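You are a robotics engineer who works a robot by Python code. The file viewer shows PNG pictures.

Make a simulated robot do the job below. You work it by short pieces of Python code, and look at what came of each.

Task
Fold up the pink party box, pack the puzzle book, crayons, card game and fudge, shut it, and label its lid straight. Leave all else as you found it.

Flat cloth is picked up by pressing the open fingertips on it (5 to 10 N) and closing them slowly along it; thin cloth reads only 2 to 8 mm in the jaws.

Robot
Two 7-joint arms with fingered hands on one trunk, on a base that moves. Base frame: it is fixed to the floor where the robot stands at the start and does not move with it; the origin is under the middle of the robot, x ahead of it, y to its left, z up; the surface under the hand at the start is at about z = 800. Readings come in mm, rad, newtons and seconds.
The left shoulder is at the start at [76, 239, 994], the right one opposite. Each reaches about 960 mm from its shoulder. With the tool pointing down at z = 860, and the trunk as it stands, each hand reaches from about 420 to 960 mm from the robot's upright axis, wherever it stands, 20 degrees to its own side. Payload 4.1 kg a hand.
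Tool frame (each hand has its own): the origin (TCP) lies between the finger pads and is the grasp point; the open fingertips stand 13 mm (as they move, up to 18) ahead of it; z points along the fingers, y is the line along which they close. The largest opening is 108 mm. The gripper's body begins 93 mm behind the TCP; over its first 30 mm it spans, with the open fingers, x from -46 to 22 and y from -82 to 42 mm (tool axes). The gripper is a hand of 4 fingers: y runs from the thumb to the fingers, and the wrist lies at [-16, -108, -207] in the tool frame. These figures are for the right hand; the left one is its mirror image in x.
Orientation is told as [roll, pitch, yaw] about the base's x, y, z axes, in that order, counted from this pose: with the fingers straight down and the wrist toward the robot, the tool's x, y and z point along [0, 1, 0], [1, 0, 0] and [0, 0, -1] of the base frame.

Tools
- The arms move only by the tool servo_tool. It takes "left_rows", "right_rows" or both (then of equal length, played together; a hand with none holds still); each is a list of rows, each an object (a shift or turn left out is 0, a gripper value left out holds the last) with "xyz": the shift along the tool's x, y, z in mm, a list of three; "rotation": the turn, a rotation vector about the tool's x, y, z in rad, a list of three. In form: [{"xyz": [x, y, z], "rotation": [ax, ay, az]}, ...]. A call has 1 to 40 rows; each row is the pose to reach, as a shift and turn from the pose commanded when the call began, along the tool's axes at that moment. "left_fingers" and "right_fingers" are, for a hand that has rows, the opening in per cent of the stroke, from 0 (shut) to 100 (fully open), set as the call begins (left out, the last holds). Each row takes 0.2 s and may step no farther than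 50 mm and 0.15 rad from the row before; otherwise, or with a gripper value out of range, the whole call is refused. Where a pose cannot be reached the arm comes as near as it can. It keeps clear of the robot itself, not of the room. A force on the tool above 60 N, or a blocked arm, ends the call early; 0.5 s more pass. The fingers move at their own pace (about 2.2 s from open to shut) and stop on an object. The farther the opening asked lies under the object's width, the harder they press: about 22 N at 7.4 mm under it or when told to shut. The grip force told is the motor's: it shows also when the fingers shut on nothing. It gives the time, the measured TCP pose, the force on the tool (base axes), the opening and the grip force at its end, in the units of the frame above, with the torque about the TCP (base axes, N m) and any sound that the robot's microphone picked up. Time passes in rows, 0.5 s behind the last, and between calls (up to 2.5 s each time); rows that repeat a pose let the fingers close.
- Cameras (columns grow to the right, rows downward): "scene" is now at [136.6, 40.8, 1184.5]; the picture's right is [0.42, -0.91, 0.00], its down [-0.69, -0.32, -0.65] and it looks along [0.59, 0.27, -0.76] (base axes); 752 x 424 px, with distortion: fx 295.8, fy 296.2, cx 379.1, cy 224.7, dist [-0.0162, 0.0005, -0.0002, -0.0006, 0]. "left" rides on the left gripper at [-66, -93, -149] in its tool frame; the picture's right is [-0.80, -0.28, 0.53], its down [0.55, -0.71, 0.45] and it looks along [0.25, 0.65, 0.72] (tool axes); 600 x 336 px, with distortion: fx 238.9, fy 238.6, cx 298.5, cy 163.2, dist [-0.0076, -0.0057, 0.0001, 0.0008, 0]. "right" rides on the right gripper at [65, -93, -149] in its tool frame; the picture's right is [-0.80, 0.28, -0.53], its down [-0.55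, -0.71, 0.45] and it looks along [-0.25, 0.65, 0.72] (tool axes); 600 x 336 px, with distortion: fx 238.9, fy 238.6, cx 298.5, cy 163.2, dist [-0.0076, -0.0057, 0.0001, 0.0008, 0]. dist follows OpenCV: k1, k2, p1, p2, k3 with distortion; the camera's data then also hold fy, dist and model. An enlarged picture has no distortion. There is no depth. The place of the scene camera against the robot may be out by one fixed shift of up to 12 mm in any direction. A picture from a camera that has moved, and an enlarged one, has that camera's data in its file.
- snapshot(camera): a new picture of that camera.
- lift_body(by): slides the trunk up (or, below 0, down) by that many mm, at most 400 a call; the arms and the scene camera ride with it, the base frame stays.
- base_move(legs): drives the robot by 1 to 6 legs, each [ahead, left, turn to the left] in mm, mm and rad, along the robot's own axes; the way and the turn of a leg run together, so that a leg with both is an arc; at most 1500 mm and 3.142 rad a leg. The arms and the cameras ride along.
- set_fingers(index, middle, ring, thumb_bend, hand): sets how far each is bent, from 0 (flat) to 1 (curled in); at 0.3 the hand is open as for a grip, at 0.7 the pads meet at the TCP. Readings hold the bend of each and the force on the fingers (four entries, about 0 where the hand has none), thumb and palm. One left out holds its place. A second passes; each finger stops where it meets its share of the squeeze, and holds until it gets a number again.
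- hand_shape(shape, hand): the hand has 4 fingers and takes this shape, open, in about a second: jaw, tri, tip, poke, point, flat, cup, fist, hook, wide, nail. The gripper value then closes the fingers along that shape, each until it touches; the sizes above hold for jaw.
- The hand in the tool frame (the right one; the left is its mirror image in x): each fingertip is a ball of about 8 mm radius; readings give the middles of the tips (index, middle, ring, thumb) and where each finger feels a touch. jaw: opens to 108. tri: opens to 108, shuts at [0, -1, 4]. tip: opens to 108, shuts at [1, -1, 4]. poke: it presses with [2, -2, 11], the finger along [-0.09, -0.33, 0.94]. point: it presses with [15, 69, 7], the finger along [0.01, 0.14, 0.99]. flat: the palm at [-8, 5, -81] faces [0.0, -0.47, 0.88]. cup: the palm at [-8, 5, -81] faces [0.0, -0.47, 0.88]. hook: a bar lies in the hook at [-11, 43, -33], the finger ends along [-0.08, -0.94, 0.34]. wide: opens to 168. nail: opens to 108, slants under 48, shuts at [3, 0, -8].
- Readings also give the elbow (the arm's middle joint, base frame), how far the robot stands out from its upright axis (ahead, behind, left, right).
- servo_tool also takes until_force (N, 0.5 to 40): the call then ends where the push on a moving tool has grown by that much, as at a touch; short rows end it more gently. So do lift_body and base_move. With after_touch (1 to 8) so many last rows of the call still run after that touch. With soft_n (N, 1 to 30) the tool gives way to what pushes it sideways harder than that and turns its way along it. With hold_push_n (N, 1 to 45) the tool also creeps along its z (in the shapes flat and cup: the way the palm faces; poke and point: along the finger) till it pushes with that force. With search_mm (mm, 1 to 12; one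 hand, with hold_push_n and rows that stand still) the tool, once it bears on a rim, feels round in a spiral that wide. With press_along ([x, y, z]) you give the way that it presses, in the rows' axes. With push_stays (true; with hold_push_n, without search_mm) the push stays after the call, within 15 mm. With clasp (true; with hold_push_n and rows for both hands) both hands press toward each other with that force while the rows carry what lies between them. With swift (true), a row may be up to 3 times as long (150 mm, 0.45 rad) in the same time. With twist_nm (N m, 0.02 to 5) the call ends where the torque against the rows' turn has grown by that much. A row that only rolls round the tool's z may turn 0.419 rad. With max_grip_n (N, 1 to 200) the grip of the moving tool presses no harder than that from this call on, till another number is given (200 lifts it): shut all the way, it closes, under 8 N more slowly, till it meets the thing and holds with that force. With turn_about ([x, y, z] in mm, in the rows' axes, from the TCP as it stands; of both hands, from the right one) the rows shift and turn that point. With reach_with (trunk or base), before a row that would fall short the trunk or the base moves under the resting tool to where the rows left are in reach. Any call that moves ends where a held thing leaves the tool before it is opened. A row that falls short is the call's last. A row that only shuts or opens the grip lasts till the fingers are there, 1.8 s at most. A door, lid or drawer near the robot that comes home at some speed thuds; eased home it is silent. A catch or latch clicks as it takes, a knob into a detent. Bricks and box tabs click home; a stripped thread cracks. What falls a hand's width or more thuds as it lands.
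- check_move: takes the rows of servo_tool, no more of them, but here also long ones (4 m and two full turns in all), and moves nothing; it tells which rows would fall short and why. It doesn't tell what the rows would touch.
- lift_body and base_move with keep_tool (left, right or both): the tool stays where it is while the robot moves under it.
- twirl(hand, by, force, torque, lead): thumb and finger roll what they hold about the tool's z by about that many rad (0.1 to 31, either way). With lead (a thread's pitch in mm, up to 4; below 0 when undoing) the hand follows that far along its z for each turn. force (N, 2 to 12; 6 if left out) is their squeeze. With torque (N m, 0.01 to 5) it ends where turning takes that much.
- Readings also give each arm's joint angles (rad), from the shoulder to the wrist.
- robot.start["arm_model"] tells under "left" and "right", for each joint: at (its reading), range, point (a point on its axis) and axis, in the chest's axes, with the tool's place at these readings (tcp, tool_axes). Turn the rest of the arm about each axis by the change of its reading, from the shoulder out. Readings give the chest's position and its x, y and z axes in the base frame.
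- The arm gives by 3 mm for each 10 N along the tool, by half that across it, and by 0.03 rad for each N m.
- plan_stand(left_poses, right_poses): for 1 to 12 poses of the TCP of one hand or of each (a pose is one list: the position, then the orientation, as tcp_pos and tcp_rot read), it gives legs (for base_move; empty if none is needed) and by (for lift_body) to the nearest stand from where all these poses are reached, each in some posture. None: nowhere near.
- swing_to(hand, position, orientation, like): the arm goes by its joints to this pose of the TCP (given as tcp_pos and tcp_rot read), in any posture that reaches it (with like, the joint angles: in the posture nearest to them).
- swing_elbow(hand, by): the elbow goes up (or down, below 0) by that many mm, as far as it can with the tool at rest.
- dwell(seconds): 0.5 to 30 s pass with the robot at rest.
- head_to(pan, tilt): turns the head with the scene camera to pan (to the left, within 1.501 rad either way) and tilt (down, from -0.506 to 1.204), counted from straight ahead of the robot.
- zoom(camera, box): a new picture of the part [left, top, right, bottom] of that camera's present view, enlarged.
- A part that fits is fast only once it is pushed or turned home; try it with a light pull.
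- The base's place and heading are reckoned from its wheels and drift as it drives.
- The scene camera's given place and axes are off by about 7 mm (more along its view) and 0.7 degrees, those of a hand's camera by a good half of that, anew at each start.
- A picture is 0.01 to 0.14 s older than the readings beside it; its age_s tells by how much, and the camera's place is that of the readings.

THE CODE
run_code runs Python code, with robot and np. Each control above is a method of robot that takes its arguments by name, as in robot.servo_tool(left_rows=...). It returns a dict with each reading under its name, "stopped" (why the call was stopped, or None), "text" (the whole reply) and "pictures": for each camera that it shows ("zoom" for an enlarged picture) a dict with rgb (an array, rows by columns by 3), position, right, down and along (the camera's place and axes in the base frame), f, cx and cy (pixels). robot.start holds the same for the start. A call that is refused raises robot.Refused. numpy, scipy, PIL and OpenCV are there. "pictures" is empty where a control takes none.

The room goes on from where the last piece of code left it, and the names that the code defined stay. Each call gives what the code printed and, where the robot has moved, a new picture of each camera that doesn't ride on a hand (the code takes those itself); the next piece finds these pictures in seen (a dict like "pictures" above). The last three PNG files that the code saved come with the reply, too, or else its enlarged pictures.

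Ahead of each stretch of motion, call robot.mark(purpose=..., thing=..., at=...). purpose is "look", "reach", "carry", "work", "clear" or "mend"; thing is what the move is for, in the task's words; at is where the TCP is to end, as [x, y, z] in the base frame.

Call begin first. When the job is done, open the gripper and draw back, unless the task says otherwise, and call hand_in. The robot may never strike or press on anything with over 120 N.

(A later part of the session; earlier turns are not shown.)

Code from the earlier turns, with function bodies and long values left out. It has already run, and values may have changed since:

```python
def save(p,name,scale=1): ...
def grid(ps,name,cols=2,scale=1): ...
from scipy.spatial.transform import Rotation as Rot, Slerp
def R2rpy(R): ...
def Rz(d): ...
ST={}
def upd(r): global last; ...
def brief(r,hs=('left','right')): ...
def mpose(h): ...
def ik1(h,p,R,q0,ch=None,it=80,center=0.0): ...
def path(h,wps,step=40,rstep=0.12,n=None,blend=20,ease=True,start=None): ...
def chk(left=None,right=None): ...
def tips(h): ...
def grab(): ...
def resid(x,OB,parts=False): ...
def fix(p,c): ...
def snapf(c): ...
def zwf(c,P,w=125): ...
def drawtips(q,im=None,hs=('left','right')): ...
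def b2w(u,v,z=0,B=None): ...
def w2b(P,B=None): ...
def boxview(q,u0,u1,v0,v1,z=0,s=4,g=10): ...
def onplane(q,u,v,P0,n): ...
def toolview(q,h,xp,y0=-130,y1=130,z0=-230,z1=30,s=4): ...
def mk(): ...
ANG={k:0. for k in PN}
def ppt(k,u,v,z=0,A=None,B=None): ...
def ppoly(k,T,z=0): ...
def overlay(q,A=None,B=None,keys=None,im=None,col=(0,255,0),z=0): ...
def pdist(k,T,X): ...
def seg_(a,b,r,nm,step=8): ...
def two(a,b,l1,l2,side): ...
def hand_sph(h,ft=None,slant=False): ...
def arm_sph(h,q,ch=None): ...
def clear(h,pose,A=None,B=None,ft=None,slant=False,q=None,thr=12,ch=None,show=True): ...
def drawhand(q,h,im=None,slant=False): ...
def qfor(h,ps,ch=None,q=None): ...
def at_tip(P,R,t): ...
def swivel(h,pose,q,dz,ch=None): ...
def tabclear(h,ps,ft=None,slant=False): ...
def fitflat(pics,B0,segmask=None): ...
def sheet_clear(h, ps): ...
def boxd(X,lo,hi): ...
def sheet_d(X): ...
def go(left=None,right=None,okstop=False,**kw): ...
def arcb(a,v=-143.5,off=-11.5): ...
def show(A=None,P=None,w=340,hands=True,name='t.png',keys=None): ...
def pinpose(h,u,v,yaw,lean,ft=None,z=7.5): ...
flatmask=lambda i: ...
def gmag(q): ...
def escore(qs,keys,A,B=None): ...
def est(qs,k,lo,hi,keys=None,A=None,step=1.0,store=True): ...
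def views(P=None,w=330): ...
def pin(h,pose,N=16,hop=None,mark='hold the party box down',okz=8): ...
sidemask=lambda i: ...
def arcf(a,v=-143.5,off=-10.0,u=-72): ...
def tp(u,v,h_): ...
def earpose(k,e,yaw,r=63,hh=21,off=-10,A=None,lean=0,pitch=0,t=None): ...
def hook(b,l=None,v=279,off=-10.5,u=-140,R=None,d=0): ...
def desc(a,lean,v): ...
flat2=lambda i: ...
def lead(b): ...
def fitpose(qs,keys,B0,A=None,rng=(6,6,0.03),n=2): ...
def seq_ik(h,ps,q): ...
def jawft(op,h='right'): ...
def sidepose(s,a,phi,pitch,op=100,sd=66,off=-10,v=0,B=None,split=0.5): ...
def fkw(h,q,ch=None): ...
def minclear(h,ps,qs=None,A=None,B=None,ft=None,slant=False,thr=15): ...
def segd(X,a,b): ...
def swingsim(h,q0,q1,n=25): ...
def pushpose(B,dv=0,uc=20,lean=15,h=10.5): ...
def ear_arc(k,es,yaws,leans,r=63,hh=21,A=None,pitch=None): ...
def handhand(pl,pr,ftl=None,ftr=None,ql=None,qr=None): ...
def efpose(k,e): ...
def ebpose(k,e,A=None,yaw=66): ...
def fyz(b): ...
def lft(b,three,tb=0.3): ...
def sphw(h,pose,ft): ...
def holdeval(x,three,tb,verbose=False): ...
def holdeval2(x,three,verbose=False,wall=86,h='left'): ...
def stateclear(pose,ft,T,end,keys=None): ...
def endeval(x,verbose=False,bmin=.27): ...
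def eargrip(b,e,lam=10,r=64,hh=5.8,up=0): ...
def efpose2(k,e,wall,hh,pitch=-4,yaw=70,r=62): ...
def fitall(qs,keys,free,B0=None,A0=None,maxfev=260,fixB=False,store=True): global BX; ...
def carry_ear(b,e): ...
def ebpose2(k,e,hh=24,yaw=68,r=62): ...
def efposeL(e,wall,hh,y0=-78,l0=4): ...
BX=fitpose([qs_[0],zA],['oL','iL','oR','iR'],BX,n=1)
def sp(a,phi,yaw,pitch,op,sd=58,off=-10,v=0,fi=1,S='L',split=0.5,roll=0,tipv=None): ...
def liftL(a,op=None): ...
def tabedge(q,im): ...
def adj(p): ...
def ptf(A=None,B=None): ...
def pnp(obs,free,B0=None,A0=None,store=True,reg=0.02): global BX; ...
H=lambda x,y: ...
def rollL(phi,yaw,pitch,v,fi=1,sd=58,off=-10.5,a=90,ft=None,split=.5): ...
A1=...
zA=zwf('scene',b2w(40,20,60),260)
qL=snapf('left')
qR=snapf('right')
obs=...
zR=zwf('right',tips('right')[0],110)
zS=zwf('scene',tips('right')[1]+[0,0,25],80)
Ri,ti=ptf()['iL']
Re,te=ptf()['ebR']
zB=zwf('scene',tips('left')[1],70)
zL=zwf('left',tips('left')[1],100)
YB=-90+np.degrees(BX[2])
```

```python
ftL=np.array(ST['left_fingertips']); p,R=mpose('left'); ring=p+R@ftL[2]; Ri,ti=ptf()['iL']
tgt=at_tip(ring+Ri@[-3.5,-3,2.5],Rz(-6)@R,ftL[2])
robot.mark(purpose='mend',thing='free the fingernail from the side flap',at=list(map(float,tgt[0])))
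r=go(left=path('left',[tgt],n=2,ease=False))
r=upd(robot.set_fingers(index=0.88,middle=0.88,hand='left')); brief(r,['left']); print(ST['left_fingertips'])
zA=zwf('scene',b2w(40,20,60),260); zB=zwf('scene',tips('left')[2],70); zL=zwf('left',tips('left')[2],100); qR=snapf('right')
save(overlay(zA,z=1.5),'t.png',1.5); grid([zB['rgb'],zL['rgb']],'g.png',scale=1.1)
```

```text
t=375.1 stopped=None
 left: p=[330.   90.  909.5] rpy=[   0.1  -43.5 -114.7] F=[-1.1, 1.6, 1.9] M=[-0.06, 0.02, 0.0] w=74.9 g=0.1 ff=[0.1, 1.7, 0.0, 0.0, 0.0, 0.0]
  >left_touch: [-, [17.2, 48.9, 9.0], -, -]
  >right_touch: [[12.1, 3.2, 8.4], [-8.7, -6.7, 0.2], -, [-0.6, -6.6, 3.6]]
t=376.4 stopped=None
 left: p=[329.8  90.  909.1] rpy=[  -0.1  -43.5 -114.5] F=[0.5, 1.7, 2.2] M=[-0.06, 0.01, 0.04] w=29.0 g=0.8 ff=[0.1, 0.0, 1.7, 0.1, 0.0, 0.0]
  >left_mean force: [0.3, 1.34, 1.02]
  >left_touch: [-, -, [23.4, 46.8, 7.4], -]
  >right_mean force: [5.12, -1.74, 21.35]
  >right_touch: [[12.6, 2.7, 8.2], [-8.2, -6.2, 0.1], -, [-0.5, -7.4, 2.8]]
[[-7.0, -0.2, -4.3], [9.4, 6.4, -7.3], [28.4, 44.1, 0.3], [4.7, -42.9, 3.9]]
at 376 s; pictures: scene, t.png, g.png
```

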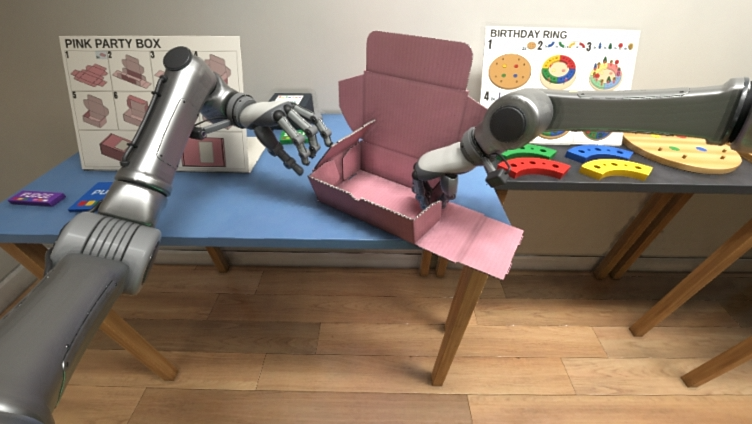

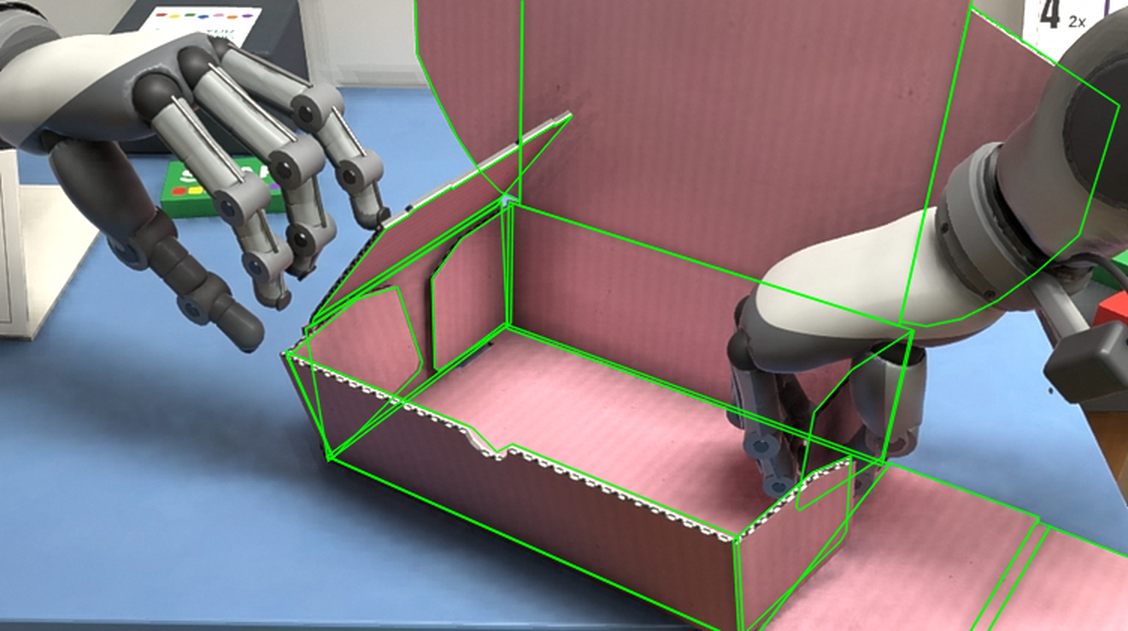

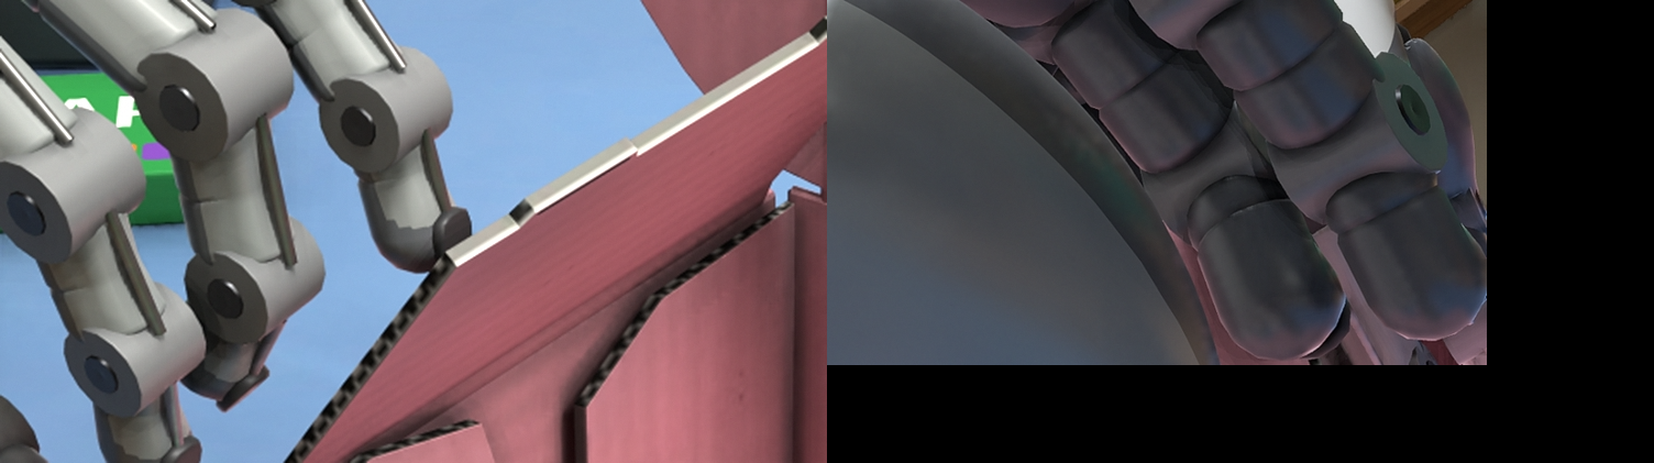

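```python
fitall([zA,qR],['oL','brL','iL','efL','front'],['oL','brL','iL'],fixB=True,maxfev=120)
Ri,ti=ptf()['iL']; print([((t-ti)@Ri).round(1) for t in tips('left')],w2b(tips('left')[3]))
p,R=mpose('left'); tgt=(p+Ri@[54,-6,0],R)
o=clear('left',tgt,thr=10)
r=go(left=path('left',[tgt],n=6,ease=False),until_force=3.0); print(ST['right_contact_force'],ST['left_fingertips'])
zA=zwf('scene',b2w(40,20,60),260); qR=snapf('right')
fitall([zA,qR],['base','oL','brL','iL','efL','ebL','front','back','oR','iR','efR'],['oL','brL','iL','front'],maxfev=300)
Ri,ti=ptf()['iL']; print([((t-ti)@Ri).round(1) for t in tips('left')],w2b(tips('left')[3]))
save(overlay(zA,z=1.5),'t.png',1.7)
```

```text
B [346.98 -57.11] -33.27 {'oL': 89.9, 'brL': 27.4, 'iL': 12.2} gain 1.012
[array([-102.5,  226.6,  -15.6]), array([-85.8, 231.9, -19.7]), array([-62.1, 266.3, -10. ]), array([-94.7, 182.3, -13.8])] [142.4  -94.75  73.24]
    [(0.2, 'iL', 'ring_tip'), (5.8, 'iL', 'index_tip'), (9.9, 'iL', 'middle_tip')]
t=379.1 stopped=None
 left: p=[375.5  64.6 903.5] rpy=[  -0.1  -43.4 -114.4] F=[0.3, 1.2, 0.9] M=[-0.15, -0.02, -0.02] w=32.6 g=0.8 ff=[0.0, 0.0, 1.8, 0.0, 0.0, 0.1]
  >left_touch: [-, -, [22.9, 46.3, 7.3], -]
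  >right_touch: [[12.2, 3.1, 7.5], [-7.7, -6.1, 0.5], -, [-0.8, -7.1, 3.2]]
[4.5, -2.0, 21.6] [[-4.4, -16.4, -35.8], [11.1, -14.6, -36.8], [28.4, 44.1, 0.3], [4.7, -42.9, 3.9]]
B [346.69 -56.78] -33.24 {'oL': 89.5, 'brL': 28.3, 'iL': 12.4, 'front': 75.3} gain 1.022
[array([-52.3, 207.4, -47.9]), array([-36.9, 207.8, -50.5]), array([ -9.4, 259.7,  -9.7]), array([-42.2, 175.7, -12.6])] [146.2  -42.19  67.7 ]
at 379 s; pictures: scene, t.png
```

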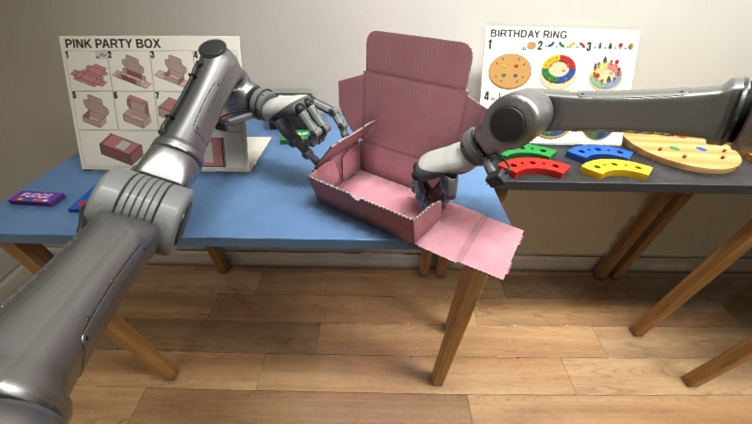

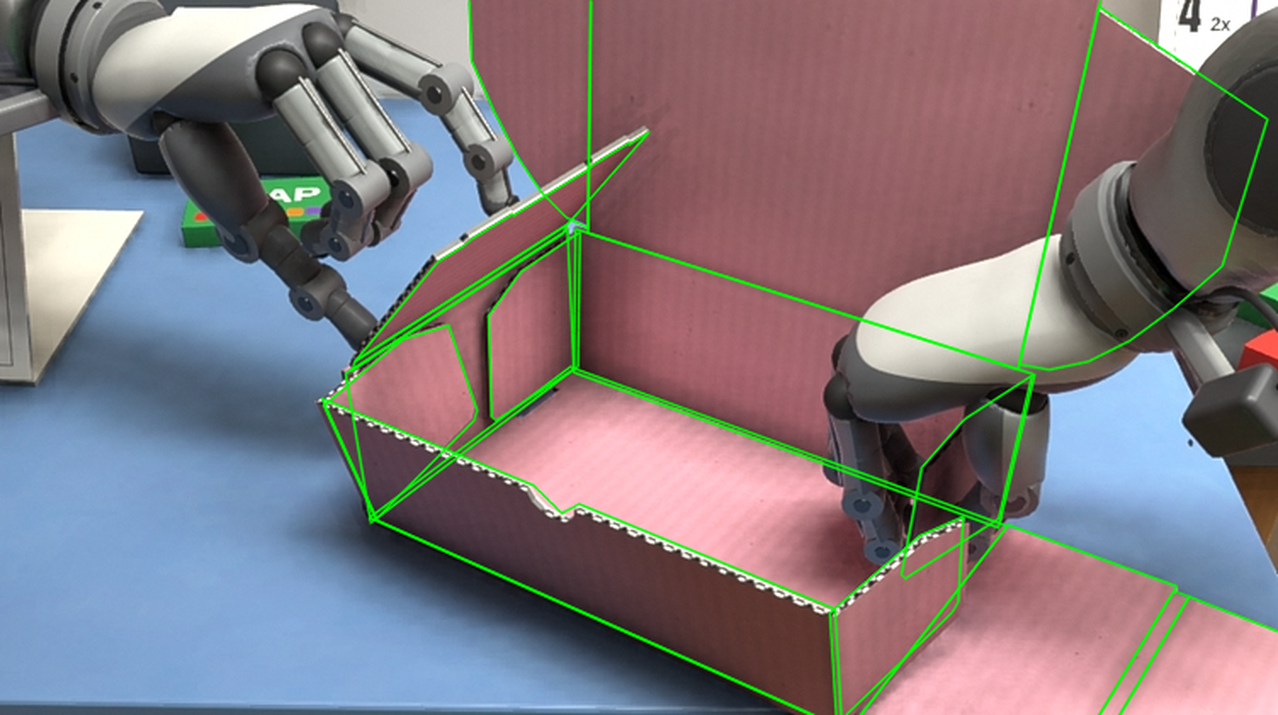

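```python
p,R=mpose('left'); robot.mark(purpose='work',thing='roll the left inner wall of the pink party box over the ears',at=list(map(float,p+[-10,-30,-45])))
r=go(left=[(p,R)],lf=66); print(ST['left_fingertips'])
ftL=np.array(ST['left_fingertips'])
Ri,ti=ptf()['iL']; print([((t-ti)@Ri).round(1) for t in tips('left')])
A2=[rollL(ph,-116,pt,-45,0,sd,-10,split=.68) for ph,pt,sd in((53,-41,54),(61,-39,55),(69,-37,56),(77,-35,57),(84,-33,58),(90,-31,58))]
for p_ in A2: print(w2b(p_[0]+p_[1]@ftL[3]).round(),w2b(p_[0]+p_[1]@ftL[0]).round())
```

```text
t=379.8 stopped=None
 left: p=[375.9  64.4 903.5] rpy=[  -0.2  -43.2 -114.3] F=[1.1, 1.7, 1.6] M=[-0.08, 0.07, -0.03] w=54.1 g=0.0 ff=[2.3, 0.0, 0.1, 0.0, 0.1, 0.0]
  >left_mean force: [0.64, 1.29, 1.39]
  >left_touch: [[-13.2, 39.8, 12.9], -, -, -]
  >right_mean force: [3.81, -2.17, 21.36]
  >right_touch: [[11.8, 3.8, 8.1], [-8.0, -6.0, -0.2], -, [-1.1, -6.5, 3.5]]
[[-9.6, 36.3, 4.0], [10.0, 37.6, 4.3], [28.7, 36.1, -0.2], [3.8, -39.8, 2.5]]
[array([-47. , 255.3,  -2.4]), array([-27.4, 254.6,  -4.2]), array([ -9.6, 251.8, -11. ]), array([-42.5, 179. , -13.7])]
[139. -39.  73.] [ 80. -45. 121.]
[134. -39.  69.] [ 73. -45. 116.]
[130. -39.  65.] [ 67. -45. 110.]
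[126. -40.  60.] [ 62. -45. 102.]
[124. -40.  55.] [ 58. -45.  95.]
[124. -40.  51.] [ 57. -45.  89.]
at 380 s; pictures: scene
```

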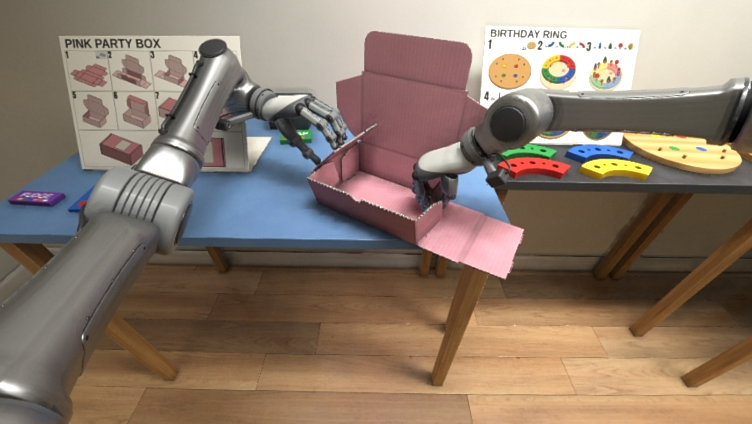

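```python
r=upd(robot.dwell(seconds=0.5)); ftL=np.array(ST['left_fingertips']); print(ftL)
zA=zwf('scene',b2w(40,20,60),260); qR=snapf('right')
fitall([zA,qR],['base','oL','brL','iL','efL','ebL','front','back','oR','iR','efR'],['oL','brL','iL','front'],A0={'brL':34,'iL':14},maxfev=400)
Ri,ti=ptf()['iL']; print([((t-ti)@Ri).round(1) for t in tips('left')]); YB=-90+np.degrees(BX[2])
def roll2(phi,yaw,pitch,ft,v=-45,sdmax=58,ut=131.5,split=.68,fi=0,off=-10):
    for sd in np.arange(sdmax,20,-0.5):
        p_=rollL(phi,yaw,pitch,v,fi,sd,off,ft=ft,split=split)
        if w2b(p_[0]+p_[1]@ft[3])[0]>=ut: break
    return p_,sd
A2=[]
for ph,pt,sdm in((56,-41,56),(64,-39,56),(72,-37,57),(80,-34,58),(87,-32,58),(92,-30,58)):
    p_,sd=roll2(ph,-117,pt,ftL,sdmax=sdm); A2.append(p_); print(ph,sd,w2b(p_[0]+p_[1]@ftL[3]).round(),w2b(p_[0]+p_[1]@ftL[0]).round())
qs=qfor('left',A2); print(min(k[3] for k in qs),sheet_clear('left',A2))
save(overlay(zA,z=1.5),'t.png',1.7)
```

```text
[[-10.   50.7   3.1]
 [ 10.4  43.7   3.7]
 [ 28.4  43.4   0.7]
 [  5.  -43.1   3.3]]
B [344.29 -56.12] -31.81 {'oL': 89.5, 'brL': 31.5, 'iL': 14.6, 'front': 74.9} gain 1.291
[array([-40.2, 269. ,  -9. ]), array([-20.6, 260.1, -10.3]), array([ -3. , 258.2, -14.8]), array([-34.2, 174.2, -11.6])]
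56 56.0 [147. -36.  59.] [ 76. -45. 120.]
64 56.0 [144. -36.  55.] [ 70. -45. 114.]
72 57.0 [140. -36.  50.] [ 65. -45. 107.]
80 58.0 [138. -37.  47.] [ 60. -45.  99.]
87 58.0 [138. -37.  42.] [ 58. -45.  92.]
92 58.0 [139. -37.  40.] [ 56. -45.  87.]
0.0 12.93282873284852
at 380 s; pictures: scene, t.png
```

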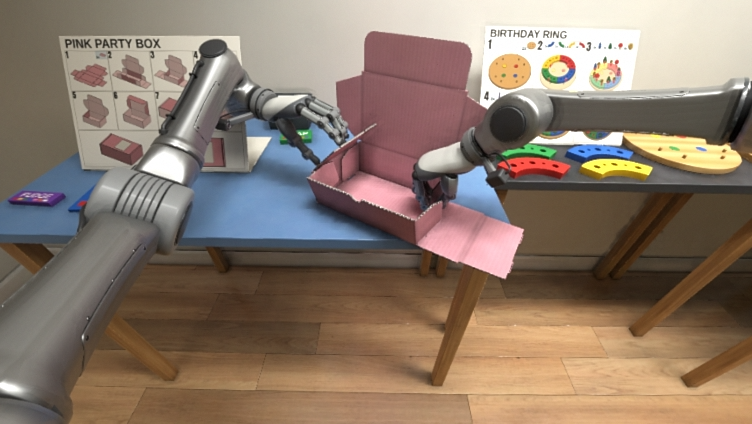

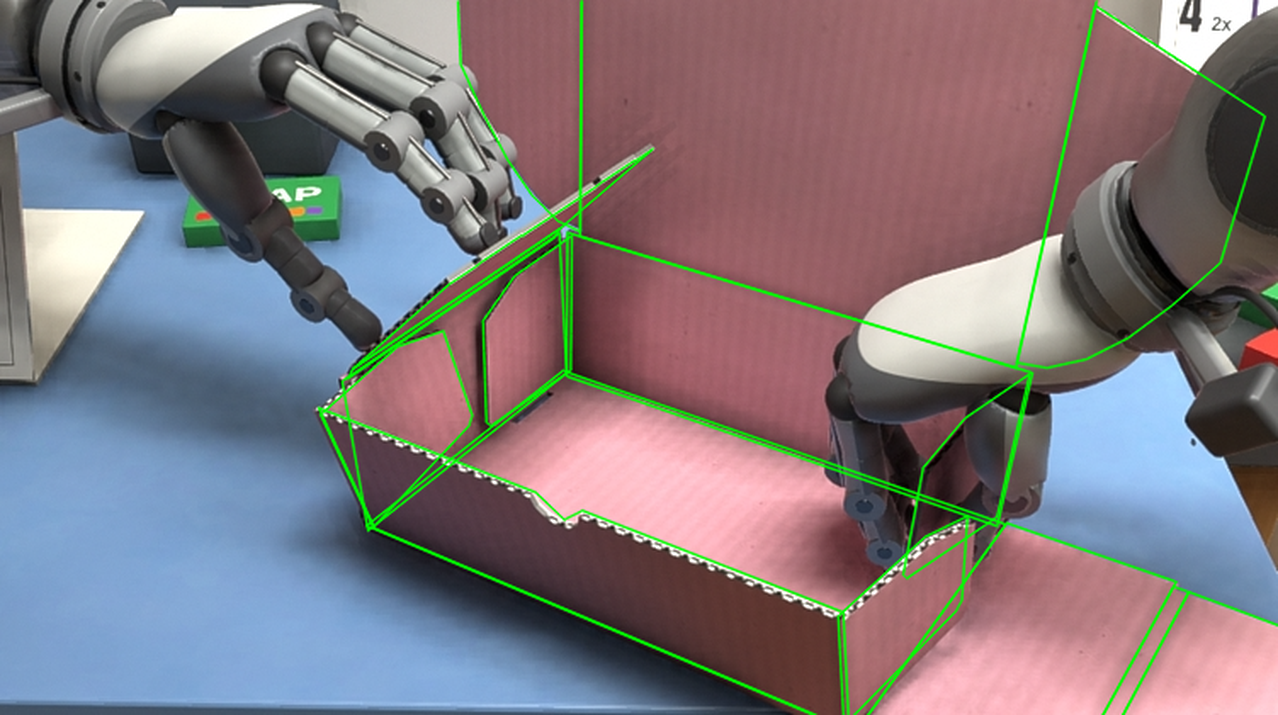

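```python
J66=jawft(66,'left'); A2=[]
for ph,pt,sdm,yw in((54,-41,56,-114),(62,-39,56,-113),(70,-37,57,-112),(78,-35,57,-111),(85,-33,57,-111),(91,-31,57,-111)):
    p_,sd=roll2(ph,yw,pt,J66,v=-40,sdmax=sdm); A2.append(p_); print(ph,sd,w2b(p_[0]+p_[1]@J66[3]).round(),w2b(p_[0]+p_[1]@J66[0]).round())
qs=qfor('left',A2); print(min(k[3] for k in qs),sheet_clear('left',A2))
r=go(left=A2); print(ST['right_contact_force'],ST['left_fingertips'])
zA=zwf('scene',b2w(60,10,60),200); qR=snapf('right'); qL=snapf('left'); zR=zwf('right',b2w(100,0,60),200)
fitall([zA,zR],['base','oL','brL','iL','efL','ebL','front','back','oR','efR'],['oL','brL','iL','front','efL'],A0={'brL':58,'iL':32,'efL':100},maxfev=500)
save(overlay(zA,z=1.5),'t.png',1.7); grid([zR['rgb'],overlay(zR,z=1.5)],'g.png',scale=1.25)
```

```text
54 56.0 [145. -36.  67.] [ 77. -40. 122.]
62 56.0 [141. -37.  63.] [ 71. -40. 116.]
70 57.0 [137. -39.  58.] [ 66. -40. 109.]
78 57.0 [135. -40.  53.] [ 62. -40. 101.]
85 57.0 [134. -41.  48.] [ 59. -40.  94.]
91 57.0 [134. -41.  45.] [ 58. -40.  88.]
0.07788927736364792 24.335801477099764
t=382.1 stopped=None
 left: p=[363.5  48.6 874.8] rpy=[  -0.1  -31.3 -111.1] F=[0.6, 0.6, 3.2] M=[-0.1, 0.04, -0.01] w=71.7 g=0.0 ff=[1.2, 1.5, 0.1, 0.0, 0.0, 0.0]
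  >left_touch: [[-9.4, 39.9, 10.6], [8.8, 44.1, 13.3], -, -]
  >right_touch: [[12.2, 2.7, 8.8], [-8.2, -6.5, -0.7], -, [-1.3, -7.0, 3.3]]
[3.4, -1.9, 21.0] [[-9.5, 42.3, 3.8], [8.7, 44.1, 4.4], [28.4, 43.4, 0.7], [5.0, -43.1, 3.3]]
B [344.55 -55.6 ] -31.55 {'oL': 89.0, 'brL': 56.3, 'iL': 31.8, 'front': 75.7, 'efL': 100.8} gain 1.17
at 382 s; pictures: scene, t.png, g.png
```

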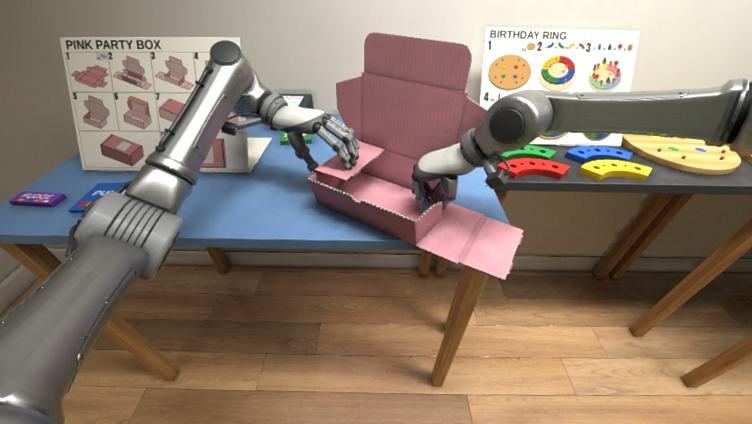

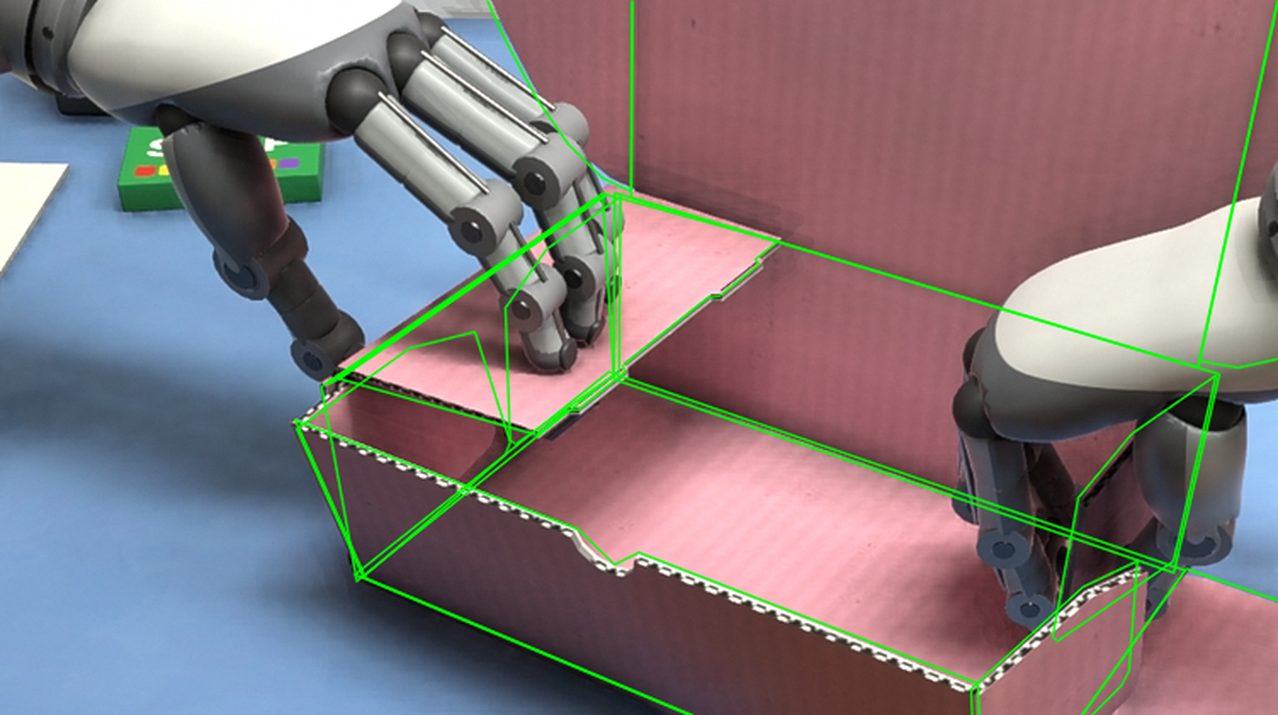

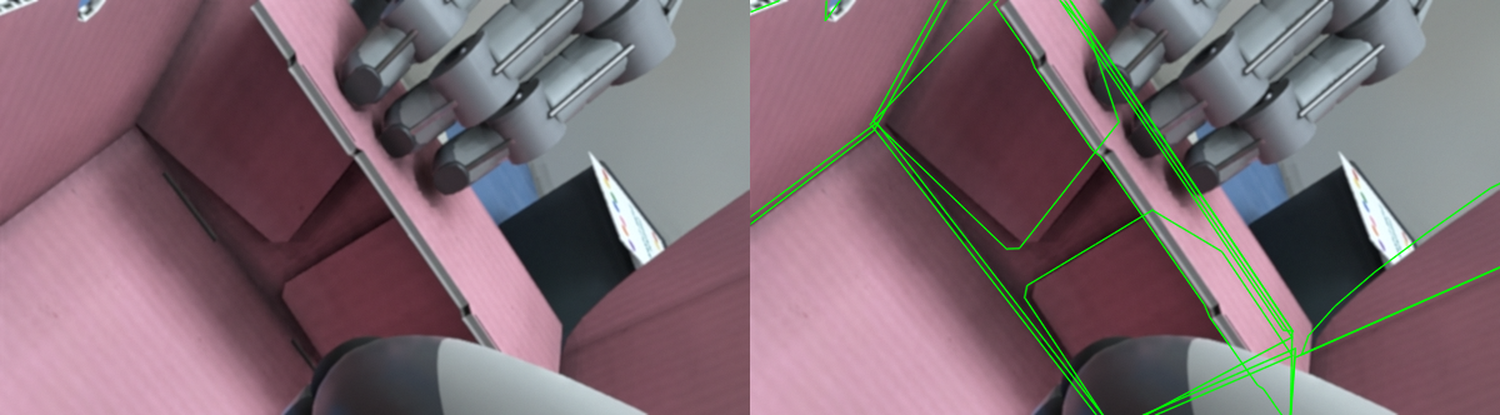

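```python
def roll3(phi,yaw,pitch,op,ut=132.5,v=-40,split=.6,S='L',off=-10):
    # finger on the inner wall, thumb at u=ut; slides along the wall to satisfy both
    h='left' if S=='L' else 'right'; s=1 if S=='L' else -1; ft=jawft(op,h); best=None
    for sd in np.arange(66,20,-0.25):
        p_=sp(90,phi,yaw,pitch,0,sd=sd,off=off,v=v,tipv=ft[0],split=split,S=S); e=abs(s*w2b(p_[0]+p_[1]@ft[3])[0]-ut)
        if best is None or e<best[0]: best=(e,p_,sd)
    return best[1],best[2],ft
B1=[]
for ph,pt,op,yw in((100,-26,62,-112),(110,-20,57,-113),(120,-14,52,-114),(130,-8,48,-115)):
    p_,sd,ft=roll3(ph,yw,pt,op); B1.append(p_); print(ph,sd,w2b(p_[0]+p_[1]@ft[3]).round(),w2b(p_[0]+p_[1]@ft[0]).round(),clear('left',p_,A={'oL':90,'brL':ph*.6,'iL':ph*.4},ft=ft,thr=5,show=False)[:5])
qs=qfor('left',B1); print(min(k[3] for k in qs),sheet_clear('left',B1))
r=go(left=B1,lf=48); print(ST['right_contact_force'],ST['left_fingertips'])
zA=zwf('scene',b2w(60,10,60),200); zR=zwf('right',b2w(100,0,50),200)
fitall([zA,zR],['base','oL','brL','iL','ebL','front','back','oR','efR'],['oL','brL','iL','front'],A0={'brL':70,'iL':58},maxfev=400)
save(overlay(zA,z=1.5),'t.png',1.7); grid([zR['rgb'],overlay(zR,z=1.5)],'g.png',scale=1.25)
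```

```text
100 57.25 [132. -40.  44.] [ 57. -40.  79.] [(0.0, 'iL', 'middle_tip'), (0.2, 'iL', 'index_tip'), (1.8, 'oL', 'thumb_tip'), (2.7, 'iL', 'ring_tip')]
110 55.75 [133. -38.  44.] [ 59. -40.  69.] [(-0.4, 'iL', 'middle_tip'), (0.2, 'iL', 'index_tip'), (1.8, 'iL', 'ring_tip'), (2.0, 'oL', 'thumb_tip')]
120 55.0 [133. -37.  43.] [ 62. -40.  59.] [(-0.7, 'iL', 'middle_tip'), (0.2, 'iL', 'index_tip'), (1.0, 'iL', 'ring_tip'), (1.9, 'oL', 'thumb_tip')]
130 56.25 [132. -36.  41.] [ 65. -40.  48.] [(-0.8, 'iL', 'middle_tip'), (0.2, 'iL', 'index_tip'), (0.5, 'iL', 'ring_tip'), (1.9, 'oL', 'thumb_tip')]
0.16576781584978195 68.77903896066294
t=383.5 stopped=stopped in row 4 (left hand): the held thing left the tool; the commanded pose is now the measured one
 left: p=[365.7  45.4 867.8] rpy=[   0.9  -14.3 -114.4] F=[-0.6, -0.4, 5.7] M=[-0.21, 0.07, 0.0] w=60.3 g=5.3 ff=[3.7, 3.4, 0.0, 0.0, 3.4, 0.1]
  >left_touch: [[-10.9, 36.8, 10.9], [15.4, 41.1, 11.9], -, [2.2, -28.6, 4.3]]
  >right_touch: [[12.3, 3.3, 7.9], [-8.6, -5.7, -0.6], -, [-0.9, -6.8, 3.5]]
Traceback (most recent call last):
  File "code127", line 13, in <module>
    r=go(left=B1,lf=48); print(ST['right_contact_force'],ST['left_fingertips'])
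  File "code37", line 7, in go
    raise RuntimeError('stopped: '+r['stopped'])
RuntimeError: stopped: stopped in row 4 (left hand): the held thing left the tool; the commanded pose is now the measured one
at 384 s; pictures: scene
```

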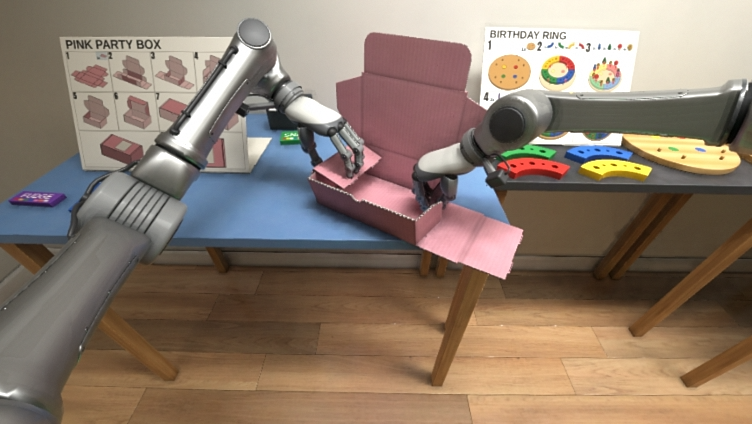

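```python
print(ST['left_fingertips'],[w2b(t).round(1) for t in tips('left')],ST['right_contact_force'],ST['left_joint angles'])
zA=zwf('scene',b2w(60,10,60),200); zR=zwf('right',b2w(100,0,50),200); zC=zwf('scene',b2w(115,-70,70),60); zL=zwf('left',b2w(115,-70,70),130)
fitall([zA,zR,zC,zL],['base','oL','brL','iL','ebL','front','back','oR','efR'],['oL','brL','iL','front'],A0={'brL':60,'iL':50},maxfev=400)
save(overlay(zA,z=1.5),'t.png',1.7); grid([zR['rgb'],overlay(zR,z=1.5),zC['rgb'],zL['rgb']],'g.png',scale=1.0)
```

```text
[[-8.9, 37.8, 3.7], [10.0, 41.3, 4.4], [28.2, 38.1, 0.1], [3.3, -34.7, 3.0]] [array([ 58.8, -38.9,  69.9]), array([ 57.6, -19.7,  70.4]), array([64.1, -2.3, 74. ]), array([130.2, -35.6,  52.9])] [2.1, -2.0, 21.1] [1.223, 0.552, -0.426, 1.169, 1.888, -1.803, -1.073]
B [346.96 -55.34] -31.65 {'oL': 86.1, 'brL': 59.4, 'iL': 51.2, 'front': 75.3} gain 1.317
at 384 s; pictures: t.png, g.png
```

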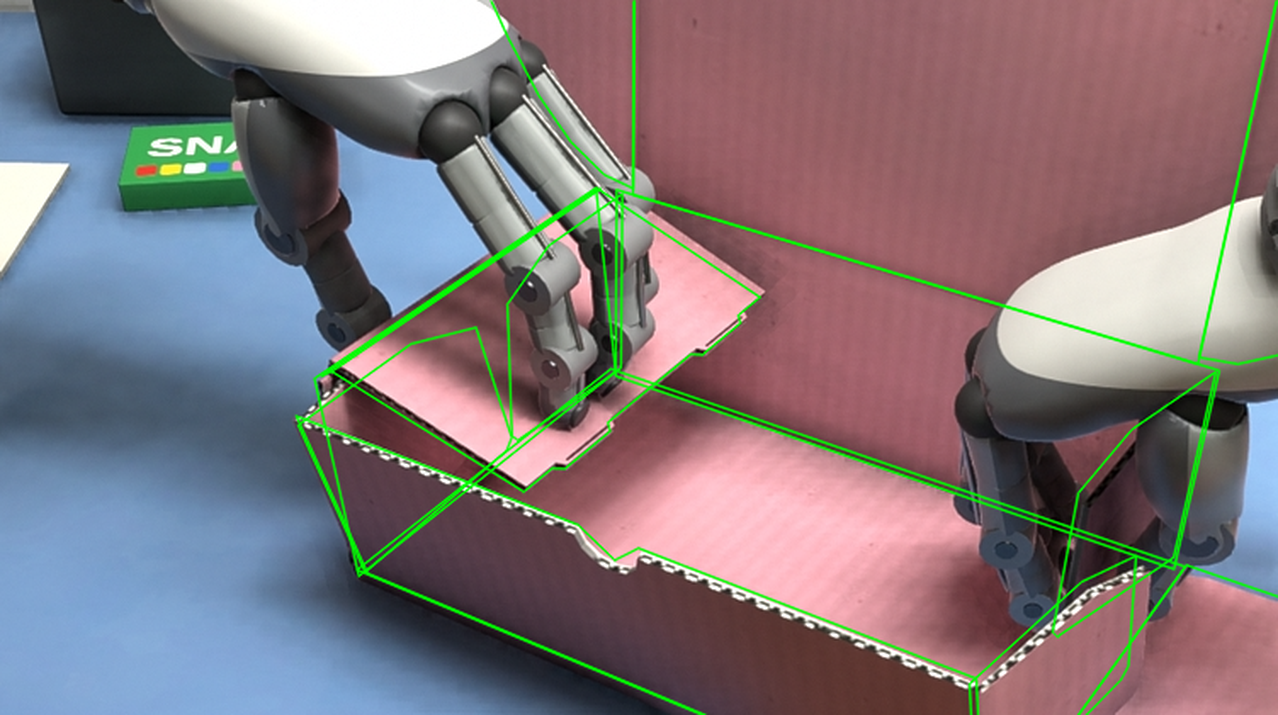

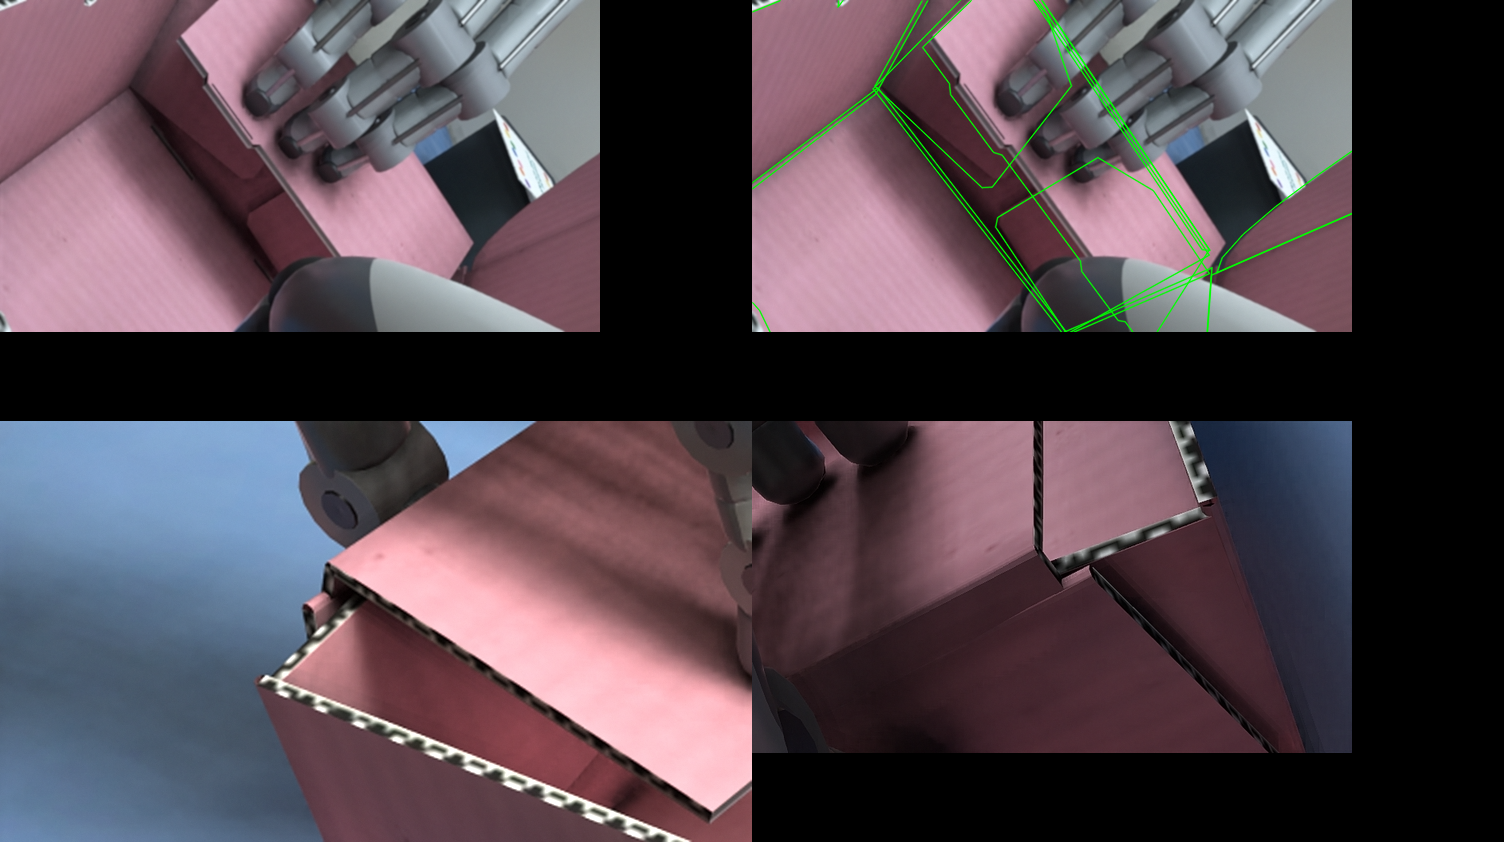

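```python
zS=zwf('scene',tips('right')[1]+[0,0,25],80); zR2=zwf('right',tips('right')[0],110); qR=snapf('right')
fitall([zA,zR,qR],['base','front','back','oR','efR','iR'],['front','efR'],maxfev=200)
est([zS,zR2],'ebR',90,112)
fitall([zA,zR,zC,zL],['oL','brL','iL'],['oL','brL','iL'],A0={'oL':88,'brL':20,'iL':88},fixB=True,maxfev=150)
ftR=np.array(ST['right_fingertips']); PR=mpose('right'); ip=PR[0]+PR[1]@ftR[0]
Re,te=ptf()['ebR']; print([((t-te)@Re+[-76.7,117.3,0]).round(1) for t in tips('right')],w2b(ip),np.degrees(ST['right_tcp_rot']))
def leanR(d,dyaw=0):
    ax=PR[1][:,1].copy(); ax[2]=0; ax/=np.linalg.norm(ax)
    return at_tip(ip,Rz(dyaw)@Rot.from_rotvec(-ax*np.radians(d)).as_matrix()@PR[1],ftR[0])
q=np.array(ST['right_joint angles'])
for d in (0,10,20,25,30,35,40,45):
    p_=leanR(d); q,e,pts,mg=ik1('right',*p_,q,center=0.1)
    print(d,np.degrees(R2rpy(p_[1])).round(),q,round(e,3),pts[3].round(),[w2b(p_[0]+p_[1]@t).round() for t in ftR[[1,3]]])
    for fw in (75,87):
        o=clear('right',p_,A={'front':fw},thr=8,show=False); print('     ',fw,[x for x in o if x[1] in('front','efR','oR','iR','table') and 'tip' not in x[2]][:5])
grid([overlay(zS,z=1.5,keys=['ebR','efR']),overlay(zR2,z=-1.5,keys=['ebR','efR']),overlay(zC,z=1.5),overlay(zL,z=1.5)],'g.png')
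```

```text
B [343.94 -56.48] -31.8 {'front': 76.4, 'efR': 76.8} gain 1.129
ebR 103.75 peak/median 1.47
B [343.94 -56.48] -31.8 {'oL': 88.7, 'brL': 22.1, 'iL': 85.3} gain 1.107
[array([  4.8, -66.6,   2.7]), array([ 12.1, -49. ,   5.8]), array([ 19. , -35.1,  11.9]), array([  8.3, -52.1,  -8.8])] [-98.85  13.17   8.15] [-8.94  0.69 67.21]
0 [-9.  1. 67.] [ 1.68  1.06 -1.72  1.66 -1.17  0.62  2.68] 0.0 [  66. -508. 1109.] [array([-100.,   32.,   14.]), array([-113.,   25.,   11.])]
      75 []
      87 []
10 [-19.   1.  67.] [ 1.77  1.06 -1.78  1.76 -1.49  0.55  2.94] 0.0 [  62. -501. 1135.] [array([-100.,   30.,   17.]), array([-114.,   24.,   12.])]
      75 []
      87 [(5.4, 'efR', 'thumb')]
20 [-29.   1.  67.] [ 1.03  0.85 -0.67  1.89 -2.1   1.27  2.87] 0.0 [  66. -510.  907.] [array([-101.,   29.,   20.]), array([-114.,   23.,   14.])]
      75 [(1.6, 'efR', 'thumb')]
      87 [(-4.5, 'efR', 'thumb')]
25 [-34.   1.  67.] [ 0.89  0.71 -0.46  1.95 -2.28  1.43  2.75] 0.0 [  59. -482.  843.] [array([-101.,   27.,   21.]), array([-114.,   23.,   14.])]
      75 [(-5.1, 'efR', 'thumb')]
      87 [(-8.8, 'efR', 'thumb')]
30 [-39.   1.  67.] [ 0.81  0.61 -0.37  2.02 -2.41  1.51  2.65] 0.0 [  51. -460.  805.] [array([-101.,   26.,   22.]), array([-114.,   22.,   15.])]
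      75 [(-11.7, 'efR', 'thumb'), (4.5, 'efR', 'palm')]
      87 [(-12.5, 'efR', 'thumb')]
35 [-44.   1.  67.] [ 0.76  0.56 -0.33  2.07 -2.52  1.53  2.58] 0.0 [  42. -448.  783.] [array([-101.,   25.,   23.]), array([-114.,   22.,   16.])]
      75 [(-14.3, 'efR', 'thumb'), (-1.1, 'efR', 'palm')]
      87 [(-14.3, 'efR', 'thumb'), (2.3, 'efR', 'palm'), (3.2, 'front', 'palm')]
40 [-49.   1.  67.] [ 0.72  0.52 -0.32  2.12 -2.62  1.52  2.52] 0.0 [  32. -440.  765.] [array([-101.,   24.,   24.]), array([-114.,   21.,   16.])]
      75 [(-14.7, 'efR', 'thumb'), (-7.2, 'efR', 'palm')]
      87 [(-14.9, 'efR', 'thumb'), (-5.4, 'front', 'palm'), (-5.1, 'efR', 'palm')]
45 [-54.   0.  67.] [ 0.68  0.49 -0.31  2.17 -2.71  1.5   2.46] 0.0 [  21. -433.  748.] [array([-101.,   22.,   25.]), array([-114.,   20.,   16.])]
      75 [(-15.4, 'efR', 'thumb'), (-13.9, 'efR', 'palm'), (2.4, 'front', 'palm')]
      87 [(-13.4, 'front', 'palm'), (-13.3, 'efR', 'thumb'), (-12.9, 'efR', 'palm'), (3.5, 'front', 'index')]
at 384 s; pictures: g.png
```

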